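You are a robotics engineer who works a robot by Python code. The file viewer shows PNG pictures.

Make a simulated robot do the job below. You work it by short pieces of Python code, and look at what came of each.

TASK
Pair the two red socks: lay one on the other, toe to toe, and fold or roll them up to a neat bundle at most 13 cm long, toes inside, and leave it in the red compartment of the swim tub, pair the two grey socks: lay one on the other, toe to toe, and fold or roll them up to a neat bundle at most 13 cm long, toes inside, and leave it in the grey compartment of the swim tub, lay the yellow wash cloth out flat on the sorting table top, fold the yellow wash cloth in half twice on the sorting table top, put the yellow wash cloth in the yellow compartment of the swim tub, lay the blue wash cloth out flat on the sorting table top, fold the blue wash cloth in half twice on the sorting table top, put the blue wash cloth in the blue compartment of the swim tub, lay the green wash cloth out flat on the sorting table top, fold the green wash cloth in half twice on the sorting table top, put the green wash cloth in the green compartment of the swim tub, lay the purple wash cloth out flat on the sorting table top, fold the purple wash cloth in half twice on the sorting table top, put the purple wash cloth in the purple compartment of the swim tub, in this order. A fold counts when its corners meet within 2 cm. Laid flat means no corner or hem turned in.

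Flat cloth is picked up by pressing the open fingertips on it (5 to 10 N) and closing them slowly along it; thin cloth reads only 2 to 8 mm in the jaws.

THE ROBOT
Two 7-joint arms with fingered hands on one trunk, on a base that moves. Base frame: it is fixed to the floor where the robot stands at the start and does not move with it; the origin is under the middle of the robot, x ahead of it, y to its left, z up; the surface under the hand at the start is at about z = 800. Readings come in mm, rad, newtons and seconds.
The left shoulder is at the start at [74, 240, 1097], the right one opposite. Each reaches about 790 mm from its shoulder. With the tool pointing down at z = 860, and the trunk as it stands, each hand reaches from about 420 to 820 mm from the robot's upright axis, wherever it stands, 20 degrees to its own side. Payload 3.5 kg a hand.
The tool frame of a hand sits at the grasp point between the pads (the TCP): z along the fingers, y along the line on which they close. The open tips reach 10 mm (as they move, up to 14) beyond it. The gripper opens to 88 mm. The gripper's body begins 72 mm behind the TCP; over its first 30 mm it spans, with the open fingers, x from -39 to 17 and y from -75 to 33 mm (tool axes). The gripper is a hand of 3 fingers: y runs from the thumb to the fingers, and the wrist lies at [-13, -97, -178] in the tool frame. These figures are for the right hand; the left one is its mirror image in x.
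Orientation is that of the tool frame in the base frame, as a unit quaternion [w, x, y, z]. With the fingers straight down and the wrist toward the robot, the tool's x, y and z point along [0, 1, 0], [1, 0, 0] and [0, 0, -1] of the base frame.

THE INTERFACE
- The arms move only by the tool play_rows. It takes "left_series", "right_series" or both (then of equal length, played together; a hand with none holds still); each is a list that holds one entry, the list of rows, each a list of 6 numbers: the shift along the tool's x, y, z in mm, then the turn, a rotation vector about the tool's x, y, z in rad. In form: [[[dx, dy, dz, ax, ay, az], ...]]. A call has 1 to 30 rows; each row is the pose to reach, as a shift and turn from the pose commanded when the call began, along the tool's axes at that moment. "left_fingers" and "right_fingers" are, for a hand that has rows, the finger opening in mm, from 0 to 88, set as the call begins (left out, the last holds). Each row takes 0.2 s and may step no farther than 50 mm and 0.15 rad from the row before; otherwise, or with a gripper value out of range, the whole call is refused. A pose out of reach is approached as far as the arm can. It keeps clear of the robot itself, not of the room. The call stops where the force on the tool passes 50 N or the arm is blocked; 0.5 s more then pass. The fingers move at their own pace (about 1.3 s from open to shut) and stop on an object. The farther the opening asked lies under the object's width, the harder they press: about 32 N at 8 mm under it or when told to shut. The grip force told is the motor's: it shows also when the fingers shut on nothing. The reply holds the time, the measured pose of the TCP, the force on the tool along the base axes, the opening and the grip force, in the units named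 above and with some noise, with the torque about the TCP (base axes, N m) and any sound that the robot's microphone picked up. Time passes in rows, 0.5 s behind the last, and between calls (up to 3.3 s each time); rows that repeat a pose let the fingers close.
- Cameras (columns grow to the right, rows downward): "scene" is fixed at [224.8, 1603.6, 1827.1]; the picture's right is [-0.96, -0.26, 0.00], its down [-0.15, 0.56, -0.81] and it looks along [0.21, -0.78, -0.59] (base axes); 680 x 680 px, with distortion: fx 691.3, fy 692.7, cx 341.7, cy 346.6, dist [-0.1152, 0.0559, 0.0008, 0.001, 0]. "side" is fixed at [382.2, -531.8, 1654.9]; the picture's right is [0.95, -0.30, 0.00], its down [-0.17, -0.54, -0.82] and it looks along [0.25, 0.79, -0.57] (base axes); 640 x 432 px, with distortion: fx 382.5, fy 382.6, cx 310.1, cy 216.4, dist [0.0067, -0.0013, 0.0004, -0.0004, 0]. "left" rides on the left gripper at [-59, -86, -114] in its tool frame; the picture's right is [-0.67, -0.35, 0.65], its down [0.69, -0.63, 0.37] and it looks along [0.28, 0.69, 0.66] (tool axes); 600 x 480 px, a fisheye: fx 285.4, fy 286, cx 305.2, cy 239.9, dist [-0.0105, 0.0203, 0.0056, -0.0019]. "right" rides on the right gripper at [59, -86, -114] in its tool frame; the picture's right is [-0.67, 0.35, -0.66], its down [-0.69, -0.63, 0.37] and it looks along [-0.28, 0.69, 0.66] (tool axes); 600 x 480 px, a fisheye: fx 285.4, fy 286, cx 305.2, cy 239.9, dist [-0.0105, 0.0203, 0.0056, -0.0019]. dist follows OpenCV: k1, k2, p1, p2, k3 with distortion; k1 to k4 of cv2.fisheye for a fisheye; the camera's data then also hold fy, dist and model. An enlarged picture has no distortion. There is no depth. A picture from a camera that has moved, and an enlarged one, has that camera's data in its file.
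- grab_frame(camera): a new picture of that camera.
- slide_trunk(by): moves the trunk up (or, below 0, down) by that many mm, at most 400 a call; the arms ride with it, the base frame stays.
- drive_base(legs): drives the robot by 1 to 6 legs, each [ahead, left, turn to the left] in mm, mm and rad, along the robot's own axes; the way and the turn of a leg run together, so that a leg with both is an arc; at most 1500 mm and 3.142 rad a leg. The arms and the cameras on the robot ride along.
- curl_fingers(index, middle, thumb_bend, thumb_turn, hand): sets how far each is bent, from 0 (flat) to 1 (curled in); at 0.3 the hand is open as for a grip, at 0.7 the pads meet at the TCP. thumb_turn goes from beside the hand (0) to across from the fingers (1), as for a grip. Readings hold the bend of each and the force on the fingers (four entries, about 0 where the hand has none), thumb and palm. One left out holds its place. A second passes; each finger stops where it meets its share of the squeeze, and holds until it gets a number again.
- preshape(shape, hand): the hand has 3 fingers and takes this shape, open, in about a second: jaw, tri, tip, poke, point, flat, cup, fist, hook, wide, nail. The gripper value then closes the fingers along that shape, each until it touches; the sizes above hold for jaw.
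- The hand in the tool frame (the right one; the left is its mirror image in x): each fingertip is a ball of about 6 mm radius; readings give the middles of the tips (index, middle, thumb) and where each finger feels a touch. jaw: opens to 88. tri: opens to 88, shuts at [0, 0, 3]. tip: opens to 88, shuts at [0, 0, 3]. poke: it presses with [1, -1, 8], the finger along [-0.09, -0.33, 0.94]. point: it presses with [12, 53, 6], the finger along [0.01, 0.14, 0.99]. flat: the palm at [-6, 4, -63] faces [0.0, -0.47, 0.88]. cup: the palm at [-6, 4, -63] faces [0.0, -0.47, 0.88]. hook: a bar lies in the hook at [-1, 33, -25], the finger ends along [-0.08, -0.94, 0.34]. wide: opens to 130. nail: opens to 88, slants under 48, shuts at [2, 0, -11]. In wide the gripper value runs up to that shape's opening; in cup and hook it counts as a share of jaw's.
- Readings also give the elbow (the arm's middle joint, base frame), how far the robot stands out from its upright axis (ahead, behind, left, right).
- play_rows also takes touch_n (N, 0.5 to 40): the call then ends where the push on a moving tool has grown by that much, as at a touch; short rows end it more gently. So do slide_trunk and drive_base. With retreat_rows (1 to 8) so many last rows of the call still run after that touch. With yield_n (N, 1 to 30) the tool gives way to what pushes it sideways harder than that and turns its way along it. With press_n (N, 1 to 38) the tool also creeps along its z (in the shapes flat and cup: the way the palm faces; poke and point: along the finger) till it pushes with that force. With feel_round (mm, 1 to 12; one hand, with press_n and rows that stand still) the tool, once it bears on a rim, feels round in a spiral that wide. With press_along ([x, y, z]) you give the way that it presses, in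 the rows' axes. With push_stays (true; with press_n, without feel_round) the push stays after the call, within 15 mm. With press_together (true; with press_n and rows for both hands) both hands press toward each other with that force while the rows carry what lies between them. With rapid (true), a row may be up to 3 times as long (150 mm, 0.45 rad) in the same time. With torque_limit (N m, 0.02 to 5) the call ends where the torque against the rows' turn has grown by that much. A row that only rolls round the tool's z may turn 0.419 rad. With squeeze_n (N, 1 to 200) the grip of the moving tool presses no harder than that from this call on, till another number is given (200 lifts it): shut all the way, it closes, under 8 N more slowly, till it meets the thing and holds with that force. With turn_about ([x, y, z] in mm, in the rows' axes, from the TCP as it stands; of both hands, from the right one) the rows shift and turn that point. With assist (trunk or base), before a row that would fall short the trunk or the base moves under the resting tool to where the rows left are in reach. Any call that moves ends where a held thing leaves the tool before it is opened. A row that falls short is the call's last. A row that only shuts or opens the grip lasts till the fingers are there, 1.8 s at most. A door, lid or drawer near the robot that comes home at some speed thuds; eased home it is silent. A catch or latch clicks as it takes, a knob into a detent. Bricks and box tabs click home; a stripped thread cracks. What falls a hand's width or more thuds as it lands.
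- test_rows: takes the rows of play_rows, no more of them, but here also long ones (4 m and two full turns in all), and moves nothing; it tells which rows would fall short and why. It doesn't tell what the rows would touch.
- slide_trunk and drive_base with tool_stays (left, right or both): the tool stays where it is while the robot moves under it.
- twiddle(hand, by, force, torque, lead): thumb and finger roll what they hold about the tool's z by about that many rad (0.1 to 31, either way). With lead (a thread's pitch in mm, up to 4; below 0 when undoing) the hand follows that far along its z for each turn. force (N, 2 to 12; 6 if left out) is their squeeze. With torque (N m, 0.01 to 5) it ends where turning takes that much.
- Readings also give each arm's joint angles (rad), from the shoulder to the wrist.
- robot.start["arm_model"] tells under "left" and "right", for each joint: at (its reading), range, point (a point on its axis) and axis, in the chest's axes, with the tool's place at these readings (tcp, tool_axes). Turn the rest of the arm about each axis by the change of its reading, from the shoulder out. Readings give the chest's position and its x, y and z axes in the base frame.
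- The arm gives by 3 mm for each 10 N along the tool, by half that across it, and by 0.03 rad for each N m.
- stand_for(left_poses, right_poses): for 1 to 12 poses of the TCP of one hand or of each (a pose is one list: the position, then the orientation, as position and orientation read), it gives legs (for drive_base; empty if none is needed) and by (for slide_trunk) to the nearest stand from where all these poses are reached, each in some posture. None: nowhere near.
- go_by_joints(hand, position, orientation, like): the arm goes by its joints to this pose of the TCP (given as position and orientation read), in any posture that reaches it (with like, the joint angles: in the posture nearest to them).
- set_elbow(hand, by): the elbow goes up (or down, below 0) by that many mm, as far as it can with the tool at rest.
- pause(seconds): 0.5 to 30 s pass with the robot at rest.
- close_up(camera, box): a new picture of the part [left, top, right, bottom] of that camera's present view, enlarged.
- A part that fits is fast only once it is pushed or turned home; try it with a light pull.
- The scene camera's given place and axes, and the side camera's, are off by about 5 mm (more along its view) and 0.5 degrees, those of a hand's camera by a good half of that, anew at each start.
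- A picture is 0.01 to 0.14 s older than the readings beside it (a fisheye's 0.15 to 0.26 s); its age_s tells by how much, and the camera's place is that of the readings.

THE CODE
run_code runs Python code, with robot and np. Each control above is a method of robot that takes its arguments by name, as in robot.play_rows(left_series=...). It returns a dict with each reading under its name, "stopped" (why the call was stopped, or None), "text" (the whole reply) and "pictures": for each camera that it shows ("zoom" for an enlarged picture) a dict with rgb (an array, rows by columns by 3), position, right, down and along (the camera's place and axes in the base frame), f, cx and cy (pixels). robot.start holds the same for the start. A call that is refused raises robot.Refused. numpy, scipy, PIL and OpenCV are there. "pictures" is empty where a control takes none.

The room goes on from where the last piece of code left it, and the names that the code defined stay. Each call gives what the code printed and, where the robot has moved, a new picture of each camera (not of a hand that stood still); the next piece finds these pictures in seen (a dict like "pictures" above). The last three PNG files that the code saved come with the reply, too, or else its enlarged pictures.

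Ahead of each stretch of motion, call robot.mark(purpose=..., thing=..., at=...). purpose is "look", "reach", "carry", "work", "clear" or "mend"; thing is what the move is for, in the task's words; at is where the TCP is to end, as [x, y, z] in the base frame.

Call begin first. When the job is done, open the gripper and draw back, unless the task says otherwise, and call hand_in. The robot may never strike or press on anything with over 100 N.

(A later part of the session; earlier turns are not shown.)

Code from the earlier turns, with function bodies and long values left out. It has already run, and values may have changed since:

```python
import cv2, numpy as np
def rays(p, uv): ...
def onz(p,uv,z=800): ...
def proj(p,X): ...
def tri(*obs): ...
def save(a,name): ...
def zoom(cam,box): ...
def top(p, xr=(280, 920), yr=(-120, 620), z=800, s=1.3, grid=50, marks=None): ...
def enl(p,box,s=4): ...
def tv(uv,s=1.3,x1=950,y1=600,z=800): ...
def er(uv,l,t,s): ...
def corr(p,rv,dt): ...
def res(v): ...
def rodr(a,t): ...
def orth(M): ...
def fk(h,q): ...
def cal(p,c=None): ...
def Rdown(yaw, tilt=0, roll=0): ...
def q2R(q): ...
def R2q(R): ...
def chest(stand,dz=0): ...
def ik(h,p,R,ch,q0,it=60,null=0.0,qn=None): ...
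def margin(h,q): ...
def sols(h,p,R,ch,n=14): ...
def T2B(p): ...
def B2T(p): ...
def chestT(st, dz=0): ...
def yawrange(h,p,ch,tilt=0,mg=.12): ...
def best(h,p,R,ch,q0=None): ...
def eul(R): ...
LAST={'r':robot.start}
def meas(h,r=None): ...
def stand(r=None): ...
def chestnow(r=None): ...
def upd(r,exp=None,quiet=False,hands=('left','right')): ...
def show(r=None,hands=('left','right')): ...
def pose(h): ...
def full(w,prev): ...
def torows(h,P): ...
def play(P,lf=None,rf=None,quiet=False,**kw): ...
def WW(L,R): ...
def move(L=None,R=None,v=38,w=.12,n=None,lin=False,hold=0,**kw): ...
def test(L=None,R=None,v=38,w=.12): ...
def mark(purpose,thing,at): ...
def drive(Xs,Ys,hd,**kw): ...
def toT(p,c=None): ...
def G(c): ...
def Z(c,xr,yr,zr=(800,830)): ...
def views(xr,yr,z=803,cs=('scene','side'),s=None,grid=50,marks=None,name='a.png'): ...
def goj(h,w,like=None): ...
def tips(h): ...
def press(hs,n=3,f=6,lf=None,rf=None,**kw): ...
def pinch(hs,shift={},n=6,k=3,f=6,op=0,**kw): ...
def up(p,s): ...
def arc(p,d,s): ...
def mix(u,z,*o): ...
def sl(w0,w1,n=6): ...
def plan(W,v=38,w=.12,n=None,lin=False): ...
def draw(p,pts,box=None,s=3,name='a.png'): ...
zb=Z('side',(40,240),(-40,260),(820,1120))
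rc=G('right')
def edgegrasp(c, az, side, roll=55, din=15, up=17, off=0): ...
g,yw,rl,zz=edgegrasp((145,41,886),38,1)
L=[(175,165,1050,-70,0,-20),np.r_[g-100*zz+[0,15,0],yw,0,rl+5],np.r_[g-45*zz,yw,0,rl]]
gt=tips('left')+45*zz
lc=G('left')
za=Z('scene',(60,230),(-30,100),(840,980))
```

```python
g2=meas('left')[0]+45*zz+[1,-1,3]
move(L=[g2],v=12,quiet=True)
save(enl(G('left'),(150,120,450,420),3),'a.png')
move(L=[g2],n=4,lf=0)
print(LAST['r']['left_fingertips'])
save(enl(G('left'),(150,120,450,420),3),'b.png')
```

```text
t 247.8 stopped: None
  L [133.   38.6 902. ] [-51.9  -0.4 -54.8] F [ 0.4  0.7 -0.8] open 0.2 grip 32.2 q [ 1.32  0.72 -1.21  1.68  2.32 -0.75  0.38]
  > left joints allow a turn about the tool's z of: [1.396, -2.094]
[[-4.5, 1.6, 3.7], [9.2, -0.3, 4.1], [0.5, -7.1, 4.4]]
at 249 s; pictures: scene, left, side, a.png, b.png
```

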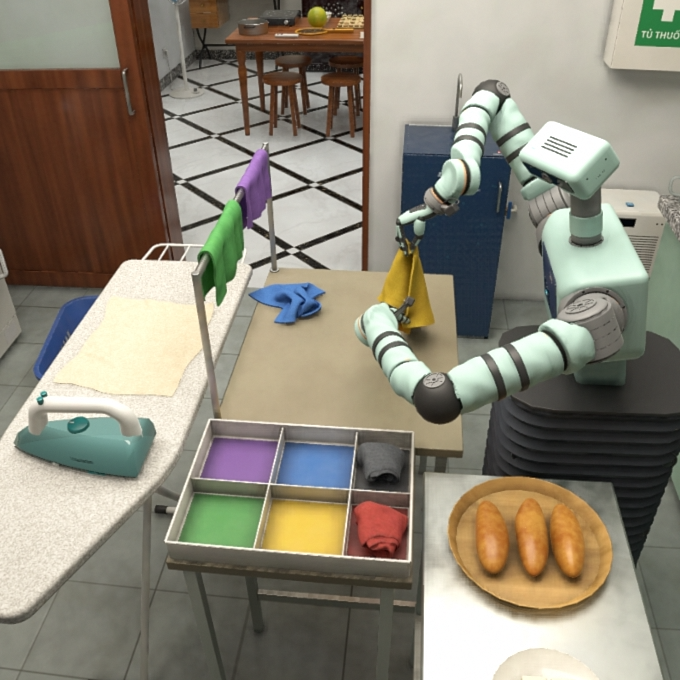

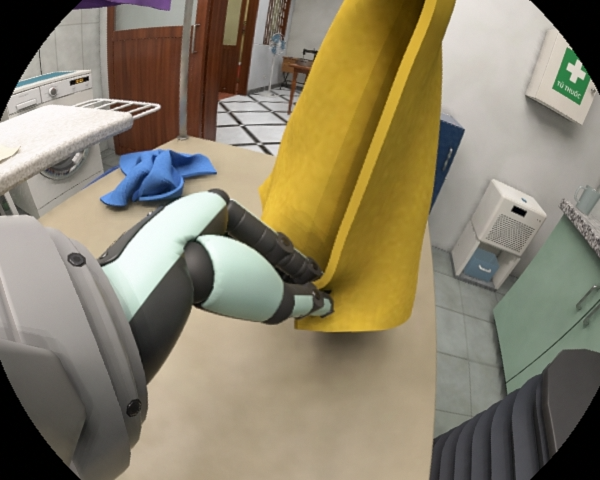

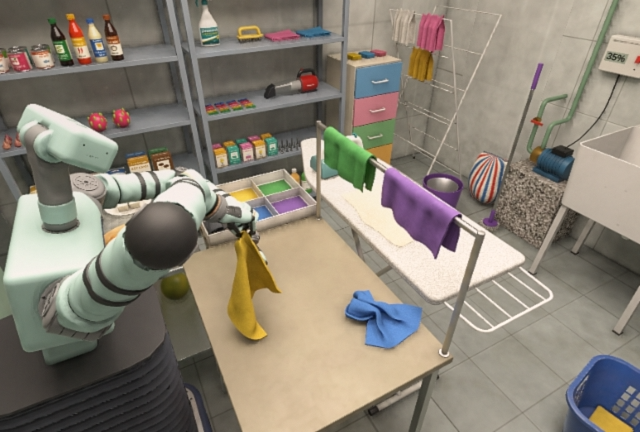

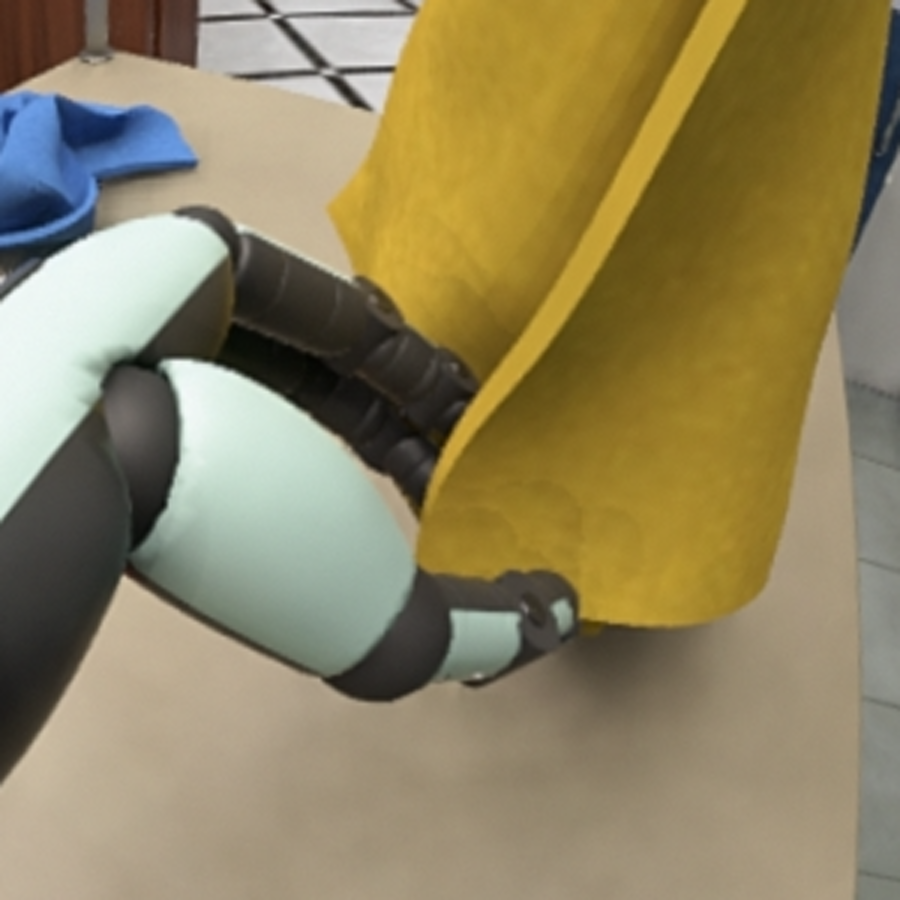

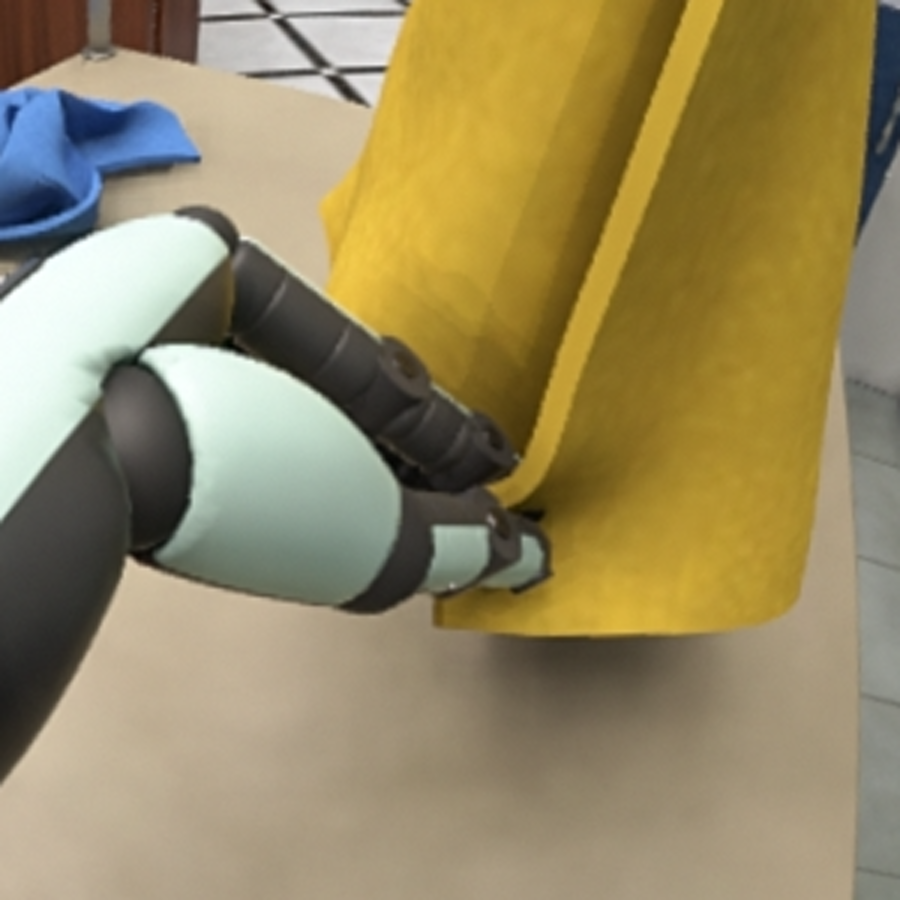

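```python
mark('work','yellow wash cloth, spread it between the hands',(85,200,1070))
L=[(130,112,935,-35,0,-40),(112,170,1000,-18,0,-20),(85,200,1070,-10,0,-5)]
R=[(130,22,1078,-14,0,10),(112,25,1076,-18,0,10),(85,30,1070,-20,0,10)]
P=plan(WW(L,R),26,.13);print(np.linalg.norm(P['left'][:,:3]-P['right'][:,:3],axis=1).round())
r=test(L=L,R=R,v=26,w=.13)
```

```text
[173. 172. 170. 169. 167. 165. 164. 164. 164. 166. 169. 170.]
12 rows: every row is in reach
left fingertips at the last pose, as now bent (base frame): [[368.0, 397.0, 1068.0], [366.0, 411.0, 1067.0], [360.0, 403.0, 1068.0]]
right fingertips at the last pose, as now bent (base frame): [[393.0, 240.0, 1067.0], [391.0, 226.0, 1064.0], [387.0, 235.0, 1067.0]]
at 249 s; pictures: scene, side
```

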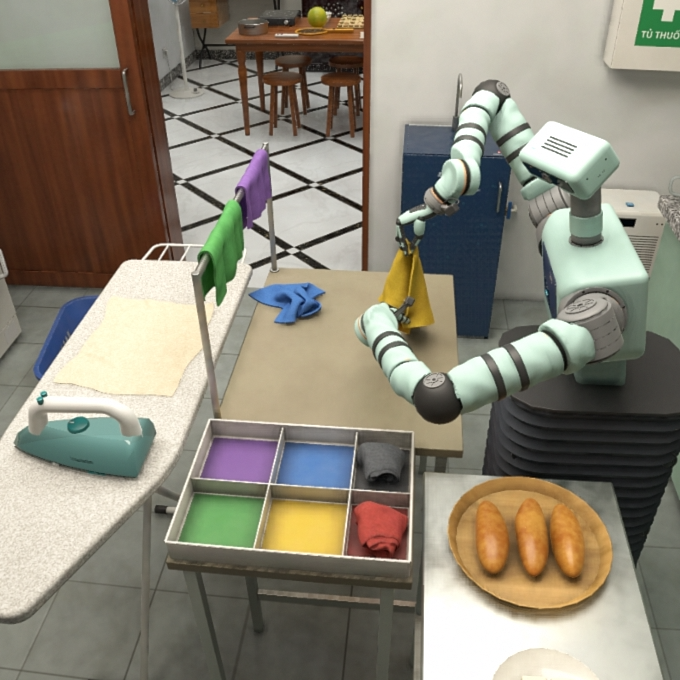

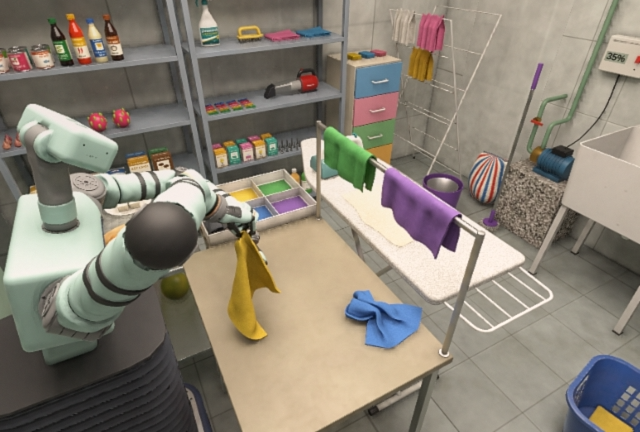

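```python
L=[(130,112,935,-38,0,-40),(112,170,1000,-25,-5,-22),(85,200,1070,-18,-12,-8)]
R=[(130,22,1078,-14,0,10),(112,25,1076,-16,-5,10),(85,30,1070,-18,-12,10)]
move(L=L,R=R,v=26,w=.13)
za=Z('scene',(0,200),(-40,260),(820,1120));zb=Z('side',(0,200),(-40,260),(820,1120))
```

```text
t 252.2 stopped: None
  L [  86.3  197.2 1071.3] [-17.8 -12.4  -8. ] F [-0.6 -0.6  0. ] open 0.2 grip 32.2 q [ 2.37  1.26 -1.63  2.29  2.17 -1.29  1.62]
  R [  85.5   27.8 1068.8] [-17.9 -12.2  10. ] F [-0.1  2.4 -0.7] open 0.2 grip 32.1 q [ 2.67  1.16 -1.91  2.34  2.18 -1.34  2.36]
  > left joints allow a turn about the tool's z of: [1.571, -1.396] | right joints allow a turn about the tool's z of: [0.873, -2.443]
at 253 s; pictures: scene, right, left, side, 328_zoom.png, 329_zoom.png
```

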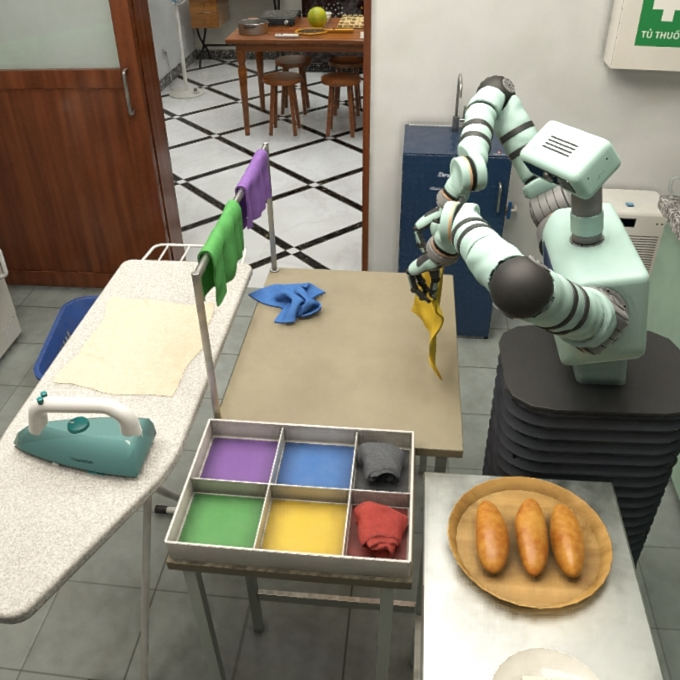

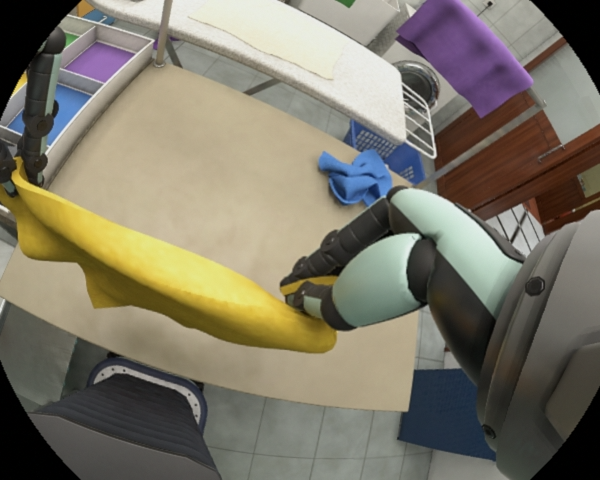

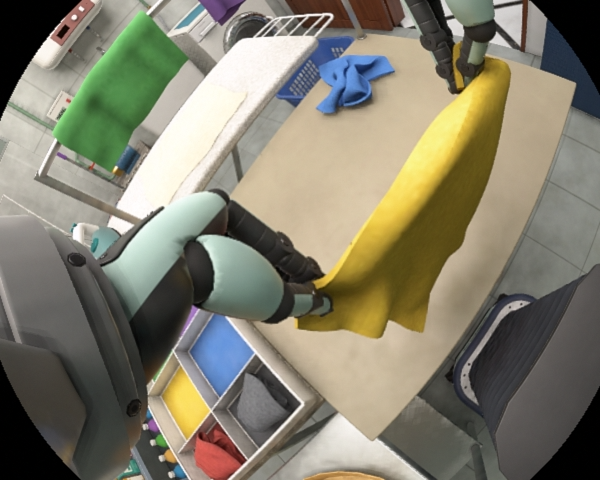

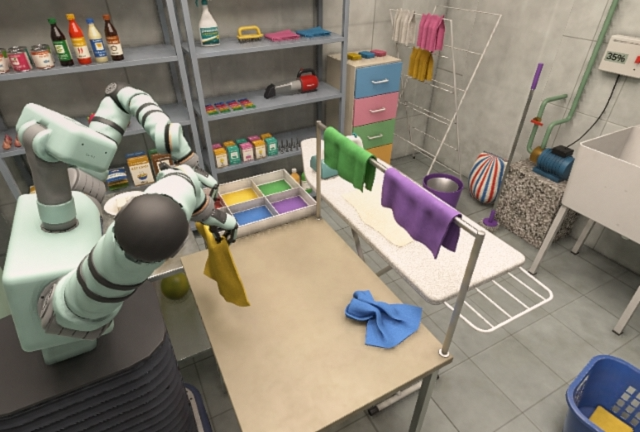

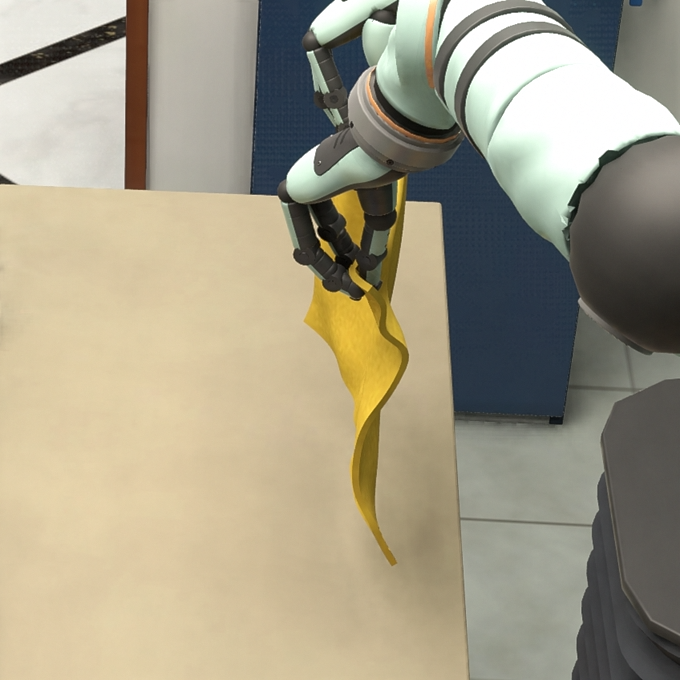

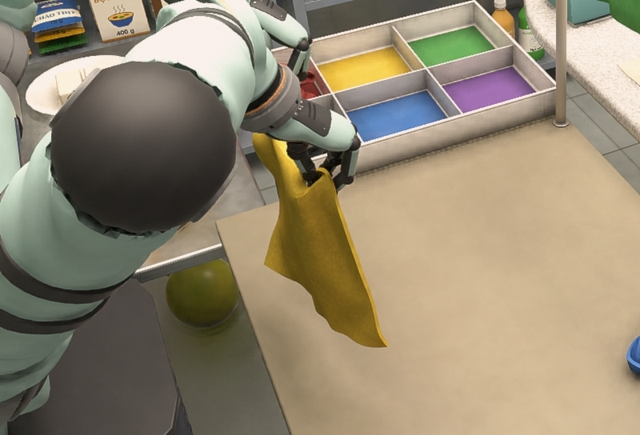

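```python
print(tri((za,(394,565)),(zb,(266,264))),tri((za,(306,321)),(zb,(386,346))))
def both(path,yl,yr,ol,orr):
    return [(x,yl,z,ol[0],t,ol[1]) for x,z,t in path],[(x,yr,z,orr[0],t,orr[1]) for x,z,t in path]
path=[(88,1048,-12),(130,1012,-14),(200,955,-18),(270,890,-22),(320,850,-25),(338,836,-25)]
L,R=both(path,197,30,(-14,-6),(-16,10))
test(L=L,R=R,v=24)
```

```text
(array([ 42.41, 189.37, 845.59]), [7.2, 7.2]) (array([111.98, -35.79, 884.38]), [0.3, 0.3])
17 rows: every row is in reach
left fingertips at the last pose, as now bent (base frame): [[615.0, 440.0, 832.0], [613.0, 454.0, 833.0], [608.0, 446.0, 835.0]]
right fingertips at the last pose, as now bent (base frame): [[640.0, 285.0, 835.0], [638.0, 270.0, 832.0], [637.0, 279.0, 837.0]]
at 255 s; pictures: scene, side
```

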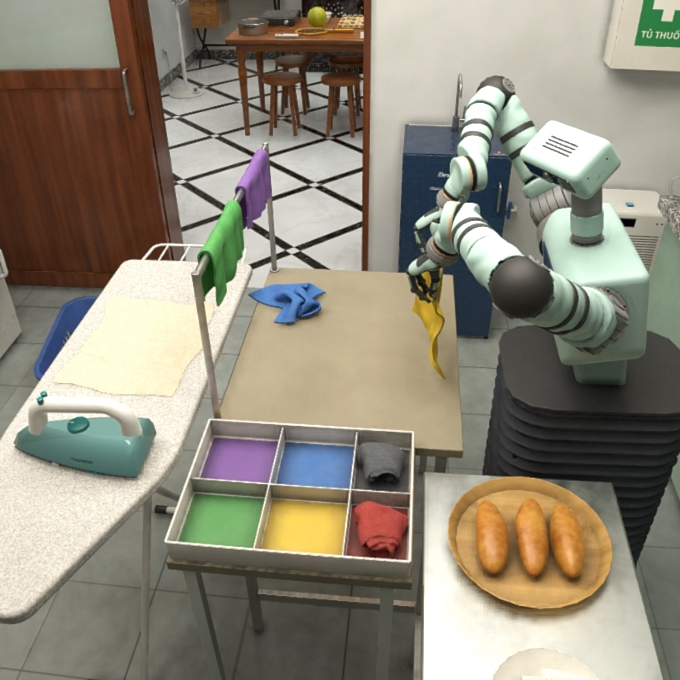

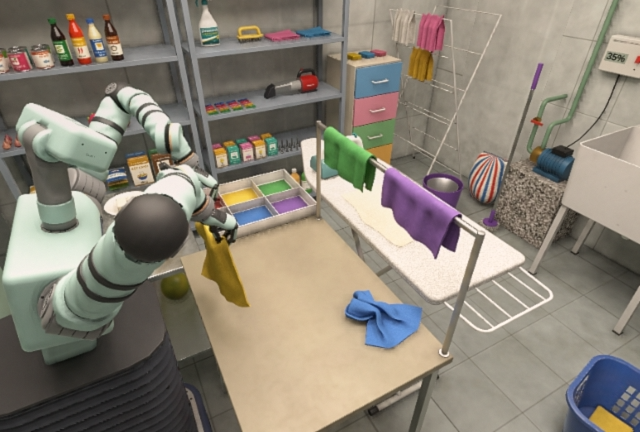

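```python
mark('work','yellow wash cloth, lay it out flat',(362,222,832))
pL=[(86,1035,-12),(100,1012,-13),(145,1000,-15),(220,980,-18),(290,932,-22),(340,868,-25),(362,832,-25)]
pR=[(85,1010,-12),(98,980,-13),(142,968,-15),(207,952,-18),(268,913,-22),(315,862,-25),(336,836,-25)]
ys=[200,206,214,222,222,222,222]
L=[(x,y,z,-14,t,-6) for (x,z,t),y in zip(pL,ys)];R=[(x,y-166,z,-16,t,10) for (x,z,t),y in zip(pR,ys)]
move(L=L,R=R,v=22)
V=views((60,440),(-60,320),cs=('scene','side','left','right'),s=1.8,z=804)
```

```text
t 260.1 stopped: None
  L [364.3 225.2 833.1] [-13.9 -25.3  -6. ] F [-0.7 -1.2 -0.5] open 0.2 grip 32.2 q [ 1.69  0.53 -1.62  0.75  2.21 -1.29  0.7 ]
  R [334.1  56.5 837.7] [-16.1 -24.9  10. ] F [0.6 1.6 0.2] open 0.2 grip 32.1 q [ 1.81  0.59 -1.81  1.12  2.07 -1.12  1.56]
  > left joints allow a turn about the tool's z of: [0.349, -0.698] | right joints allow a turn about the tool's z of: [0.698, -1.396]
scale 1.8
at 260 s; pictures: scene, right, left, side, a.png
```

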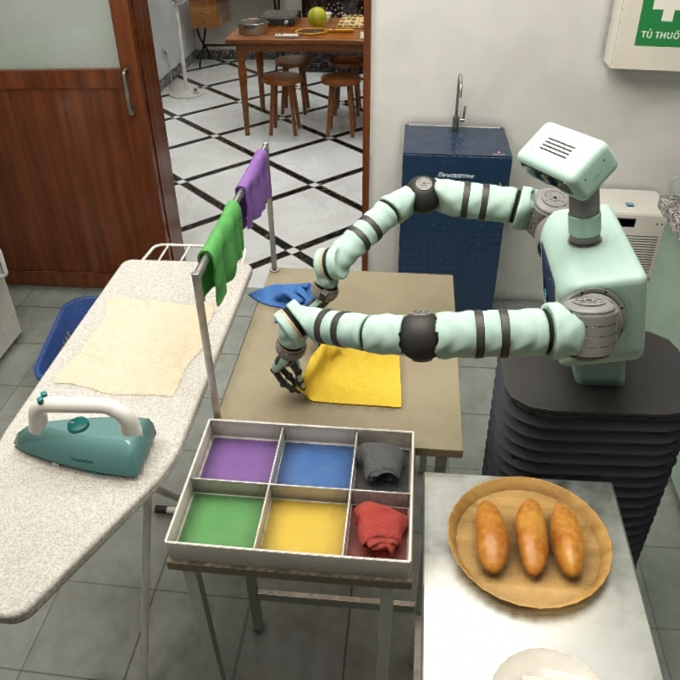

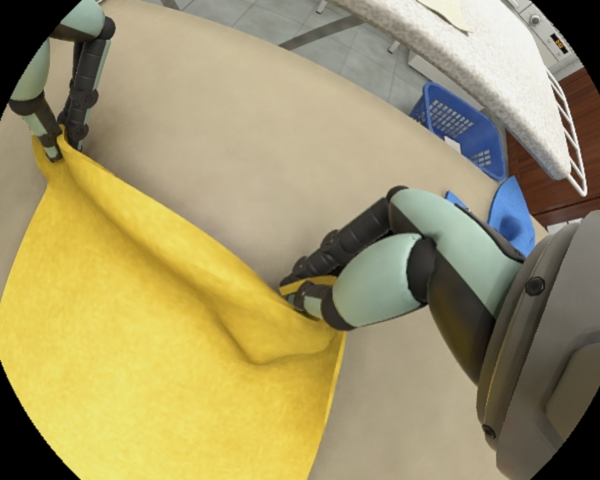

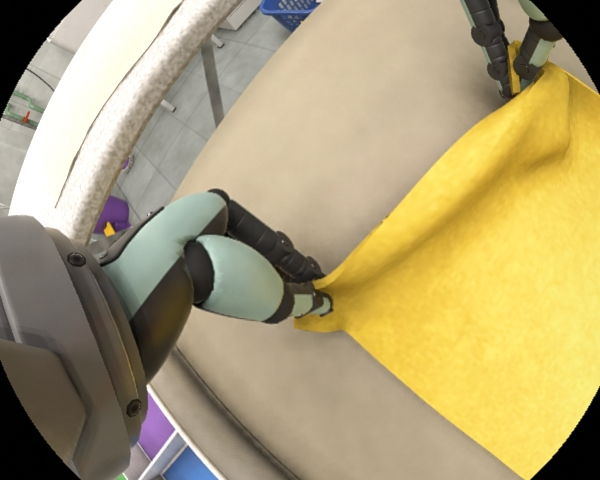

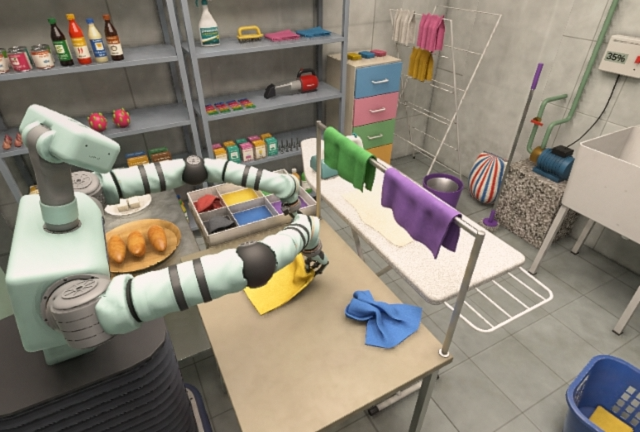

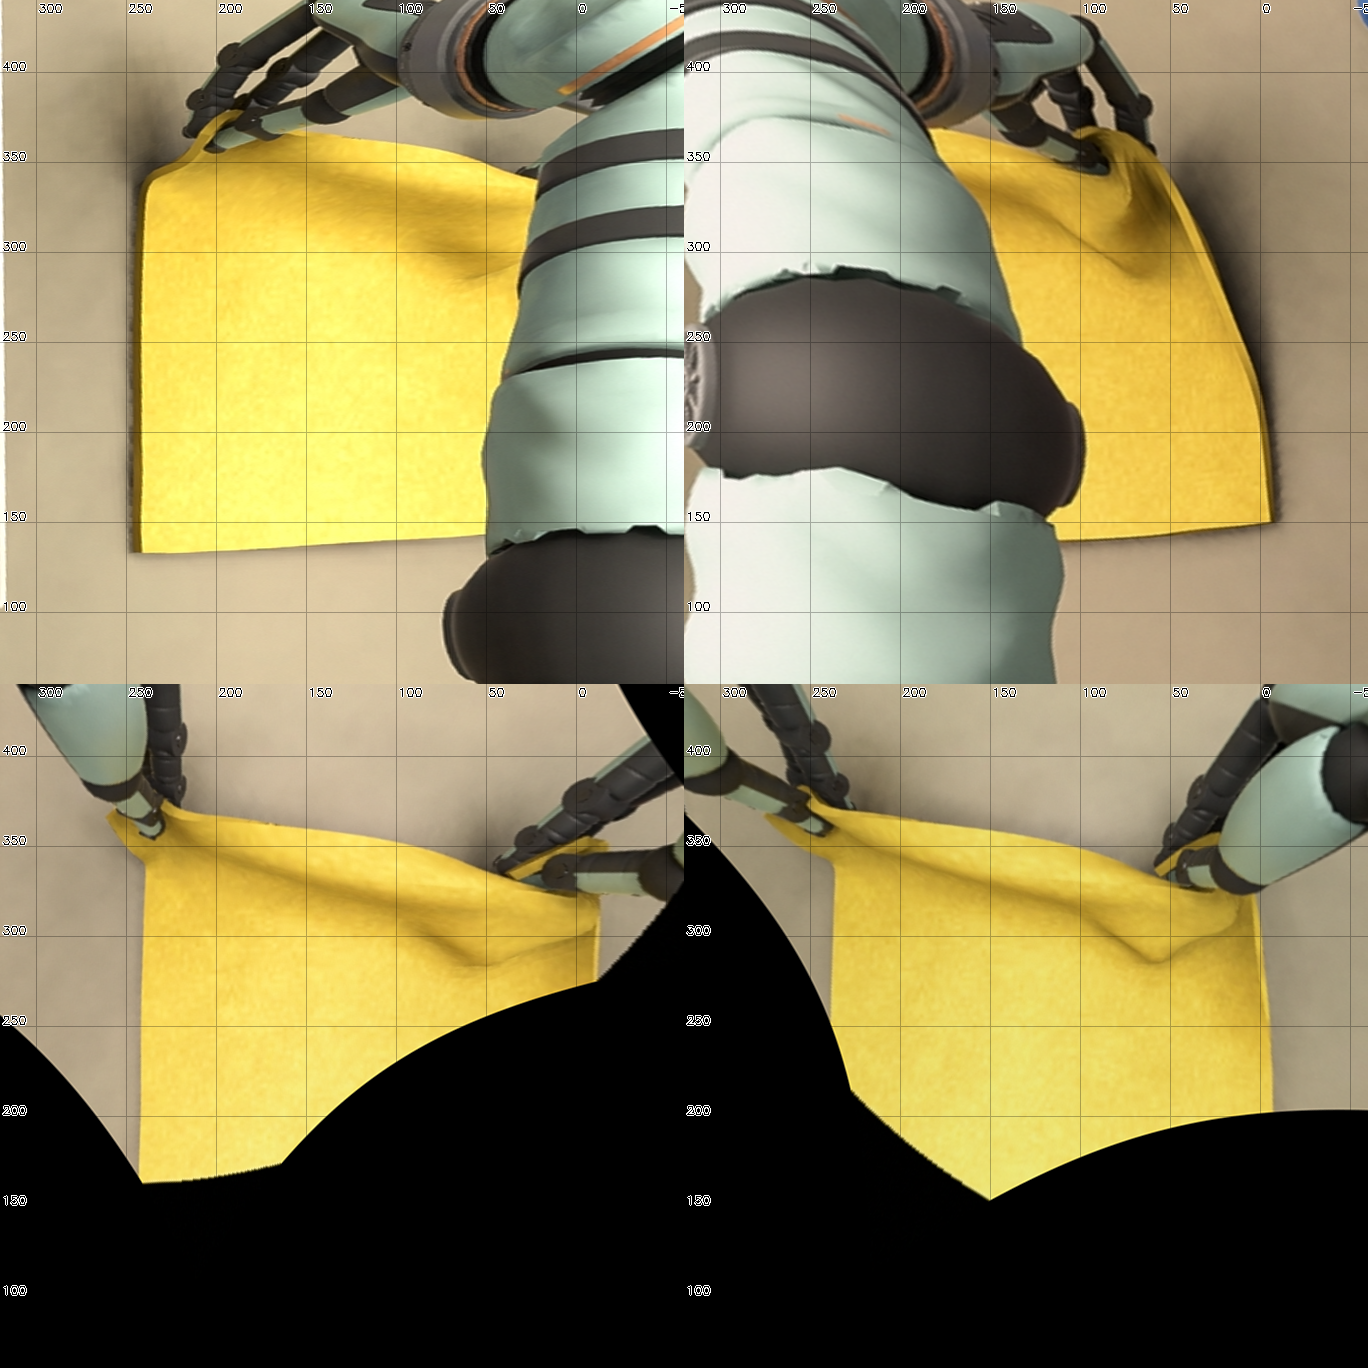

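```python
mark('clear','yellow wash cloth',(350,225,900))
move(L=[(368,227,836)],R=[(342,48,842)],n=3,lf=40,rf=56,quiet=True)
move(L=[(372,230,860,-14,-22,-6),(350,232,910,-12,-10,0)],R=[(346,42,868,-16,-22,10),(335,25,915,0,-10,0)],v=18)
V=views((60,440),(-60,320),cs=('scene','side','left','right'),s=1.8,z=804)
```

```text
t 263.5 stopped: None
  L [350.  231.  911.1] [-12.1 -10.1   0.2] F [-0.4 -0.8  0.4] open 39.3 grip 0.0 q [ 1.9   0.81 -1.77  1.34  1.86 -1.04  1.06]
  R [336.3  25.5 915.5] [ -0.1 -10.1   0.2] F [ 0.1 -0.5  0.1] open 56.1 grip 0.0 q [ 1.99  0.75 -1.86  1.4   1.83 -1.1   1.44]
  > left joints allow a turn about the tool's z of: [1.222, -1.396] | right joints allow a turn about the tool's z of: [1.396, -1.571]
scale 1.8
at 264 s; pictures: scene, right, left, side, a.png
```

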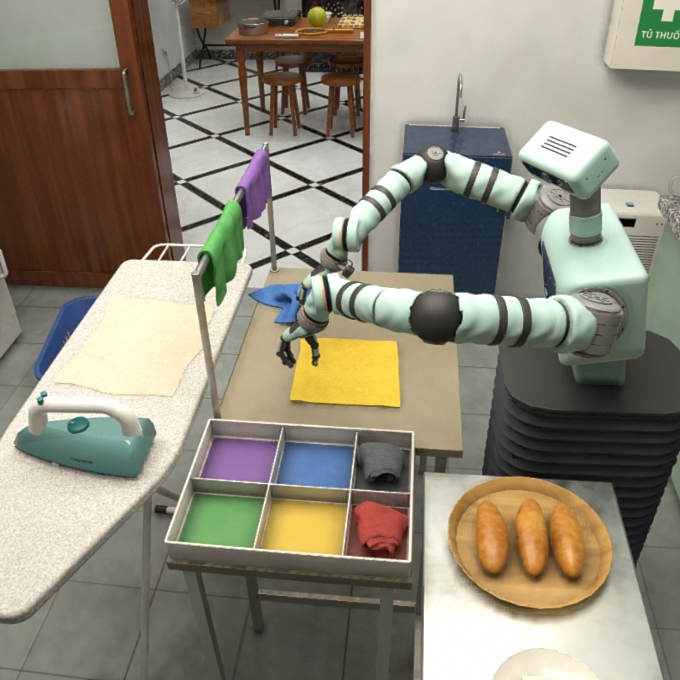

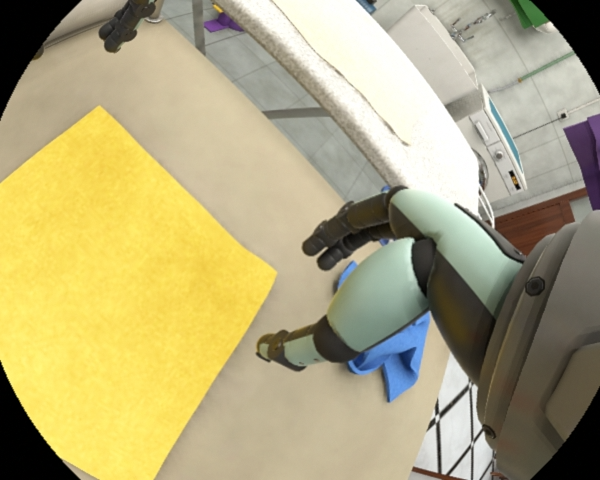

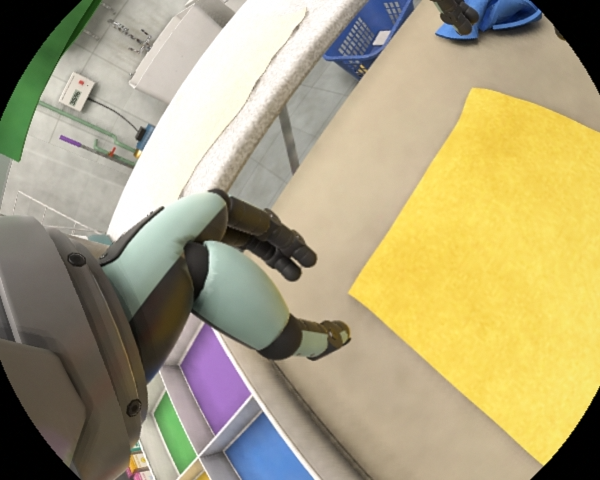

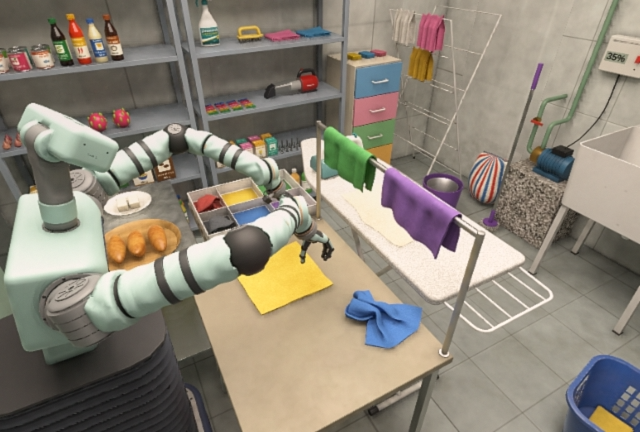

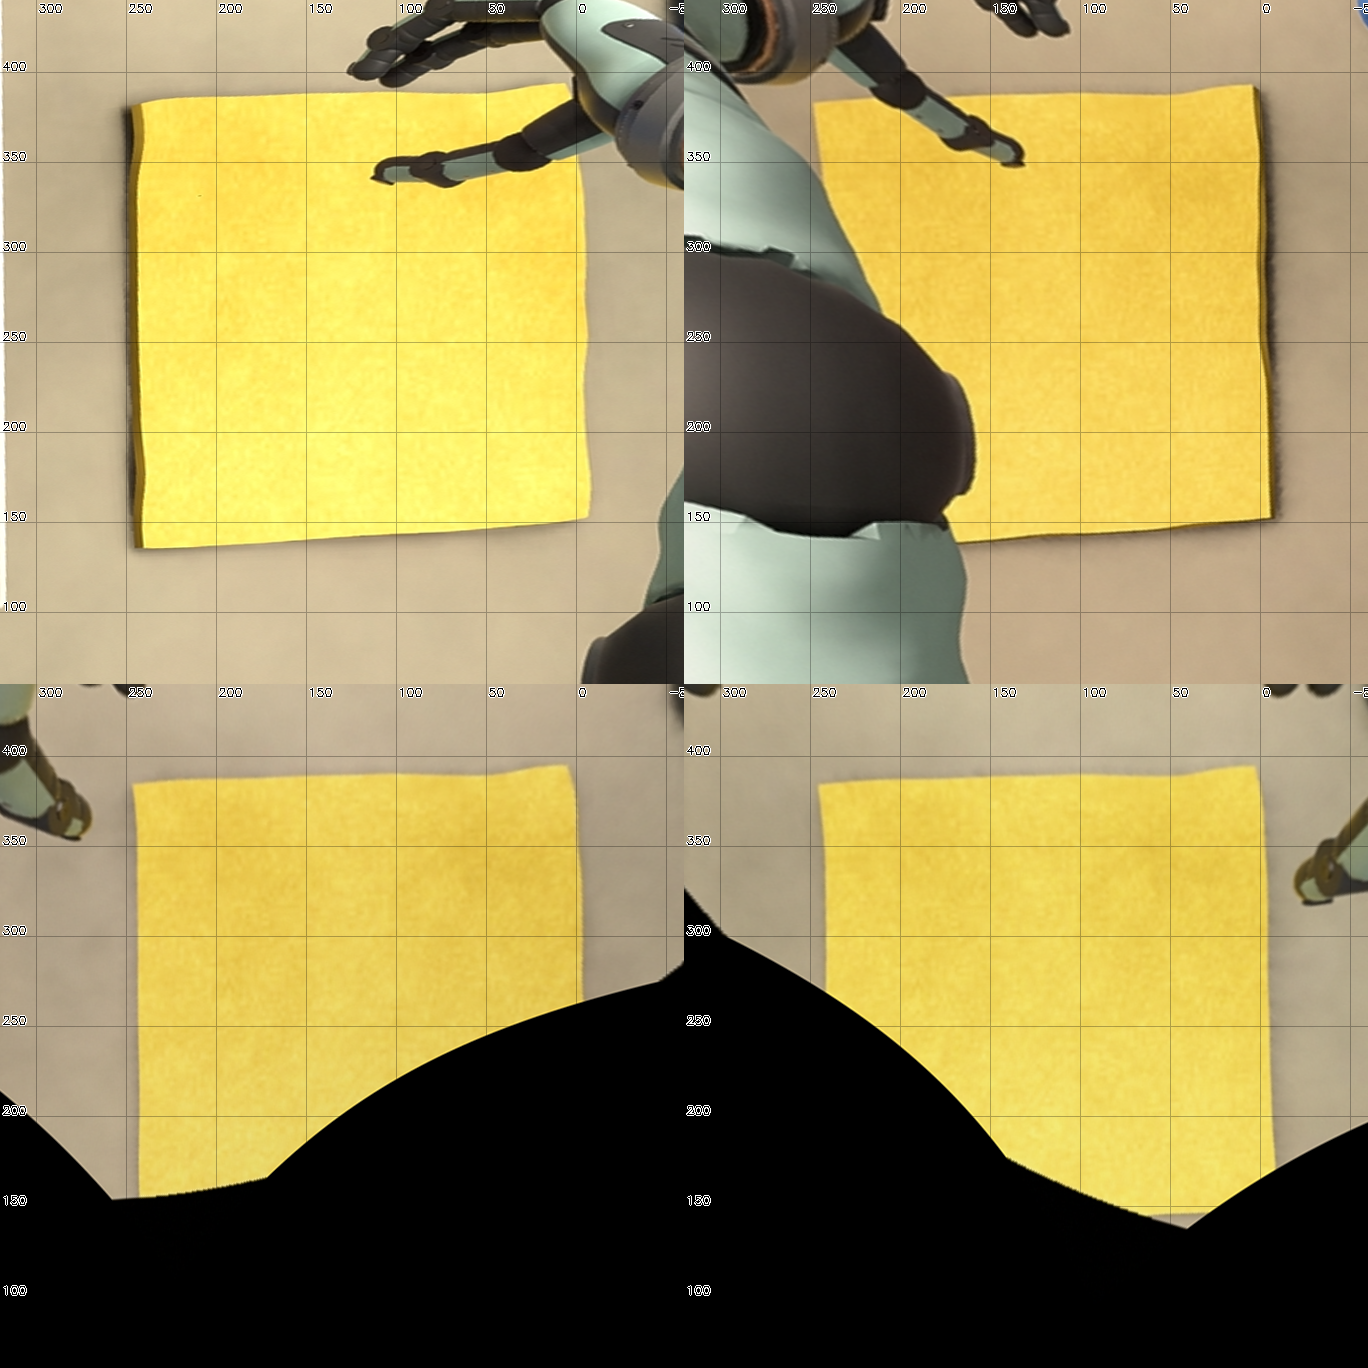

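```python
mark('reach','far corners of the yellow wash cloth',(353,222,813))
L=[(352,226,870,-4,-4,0),(353,222,835,-1,0,0)];R=[(352,26,870,2,-4,0),(359,26,835,4,0,0)]
move(L=L,R=R,lf=39,rf=39,v=20,quiet=True)
move(L=[(353,222,816)],R=[(359,26,816)],v=12,quiet=True)
r=press(('left','right'),n=4,f=7);T0={h:tips(h) for h in('left','right')};print(T0)
r=pinch(('left','right'),{'left':-10,'right':-10},n=7,f=7)
print(r['left_fingertips'],r['right_fingertips'])
```

```text
t 267.6 stopped: None
  L [353.2 220.7 813.1] [-1.  -0.2  0.1] F [-0.4  1.   6.1] open 39.1 grip 0.1 q [ 1.8   0.69 -1.93  1.4   1.29 -0.87  1.7 ]
  R [358.3  27.4 813.2] [3.9 0.1 0.1] F [ 0.4 -0.8  5.4] open 39.7 grip 0.1 q [ 1.8   0.65 -1.93  1.35  1.3  -0.84  1.64]
  > left joints allow a turn about the tool's z of: [0.349, -1.396] | right joints allow a turn about the tool's z of: [1.396, -0.349]
{'left': array([[377.35, 215.36, 810.19],
       [378.39, 229.05, 810.41],
       [327.45, 221.54, 809.61]]), 'right': array([[383.03,  33.63, 810.25],
       [383.86,  19.95, 810.23],
       [331.9 ,  24.94, 811.46]])}
t 269.5 stopped: None
  L [343.  221.1 813.5] [-1.2 -0.   0. ] F [ 1.6 -0.7  8.1] open 0.1 grip 11.1 q [ 1.8   0.71 -1.93  1.45  1.25 -0.89  1.75]
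  R [348.3  28.3 813. ] [ 4.  -0.2  0. ] F [1.1 2.2 6.6] open 0.0 grip 17.0 q [ 1.8   0.67 -1.93  1.41  1.27 -0.86  1.69]
  > left joints allow a turn about the tool's z of: [0.349, -1.571] | right joints allow a turn about the tool's z of: [1.396, -0.349]
[[-4.8, 0.6, 3.1], [9.5, 2.9, 3.3], [0.1, -13.8, 3.2]] [[5.6, 3.0, 4.5], [-8.6, 3.0, 3.8], [-0.2, -14.8, 3.2]]
at 270 s; pictures: scene, right, left, side
```

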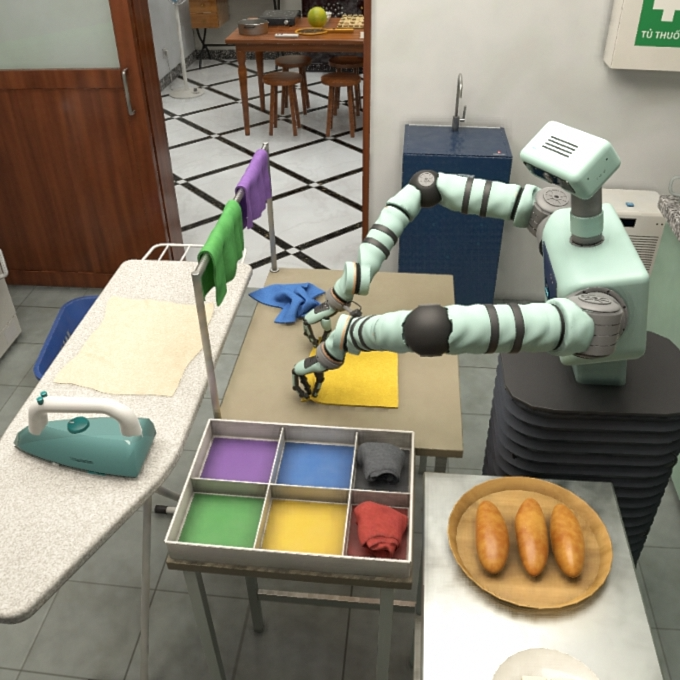

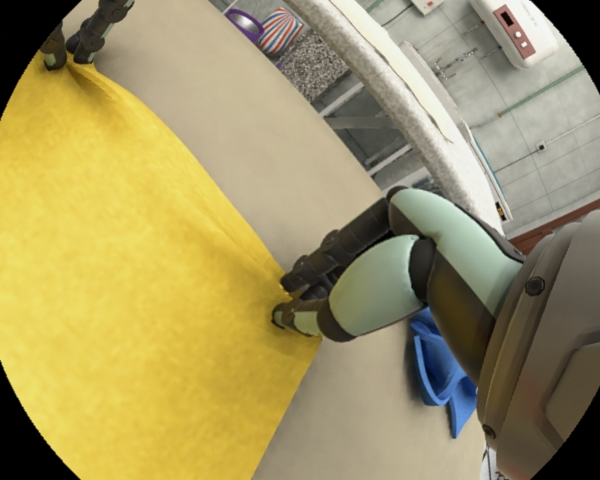

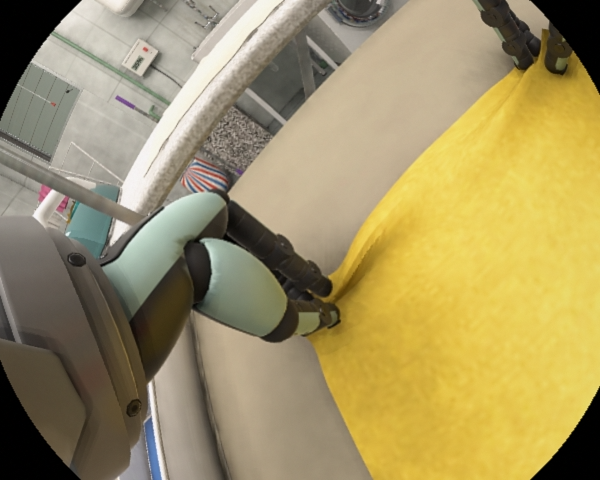

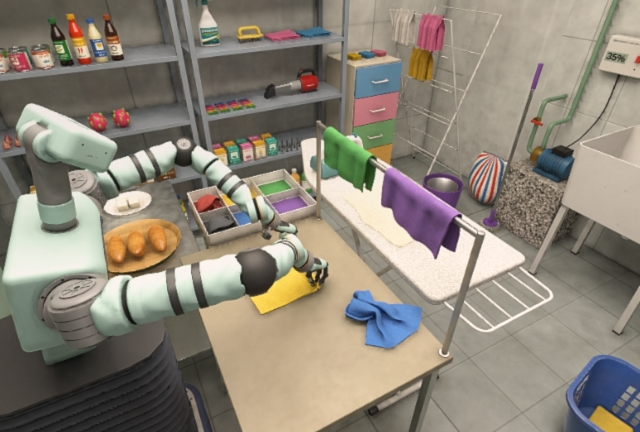

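```python
mark('work','yellow wash cloth, first fold',(203,220,820))
def foldpath(x0,x1,y0,y1,yaw,H=72,z0=813,z1=842,t1=18):
    out=[]
    for u,h in((0.03,.3),(0.17,.72),(0.45,1.0),(0.75,.85)):
        out.append((x0+(x1-x0)*u,y0+(y1-y0)*u,z0+H*h*(1 if u<.5 else 1)-(0),yaw,t1*u,0))
    out.append((x1,y1,z1,yaw,t1,0));return out
L=foldpath(343,216,221,220,-3,H=62,z1=845);R=foldpath(348,226,28,24,5,H=62,z1=845)
test(L=L,R=R,v=16)
move(L=L,R=R,v=16)
V=views((100,320),(-50,290),cs=('scene','side','left','right'),s=2.2,z=804)
```

```text
13 rows: every row is in reach
left fingertips at the last pose, as now bent (base frame): [[491.0, 441.0, 841.0], [491.0, 456.0, 841.0], [480.0, 445.0, 837.0]]
right fingertips at the last pose, as now bent (base frame): [[534.0, 260.0, 840.0], [536.0, 245.0, 840.0], [522.0, 251.0, 836.0]]
t 273.0 stopped: None
  L [216.5 220.  843.5] [-2.9 18.   0. ] F [0.3 0.  0.3] open 0.1 grip 32.5 q [ 1.77  0.89 -1.94  2.2   0.77 -1.56  2.57]
  R [226.7  25.1 843.9] [ 4.7 17.9  0.2] F [-0.9  0.2  0.2] open 0.0 grip 32.0 q [ 1.78  0.86 -1.93  2.15  0.77 -1.51  2.53]
  > left joints allow a turn about the tool's z of: [4.712, -0.524] | right joints allow a turn about the tool's z of: [0.524, -4.538]
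scale 2.2
at 273 s; pictures: scene, right, left, side, a.png
```

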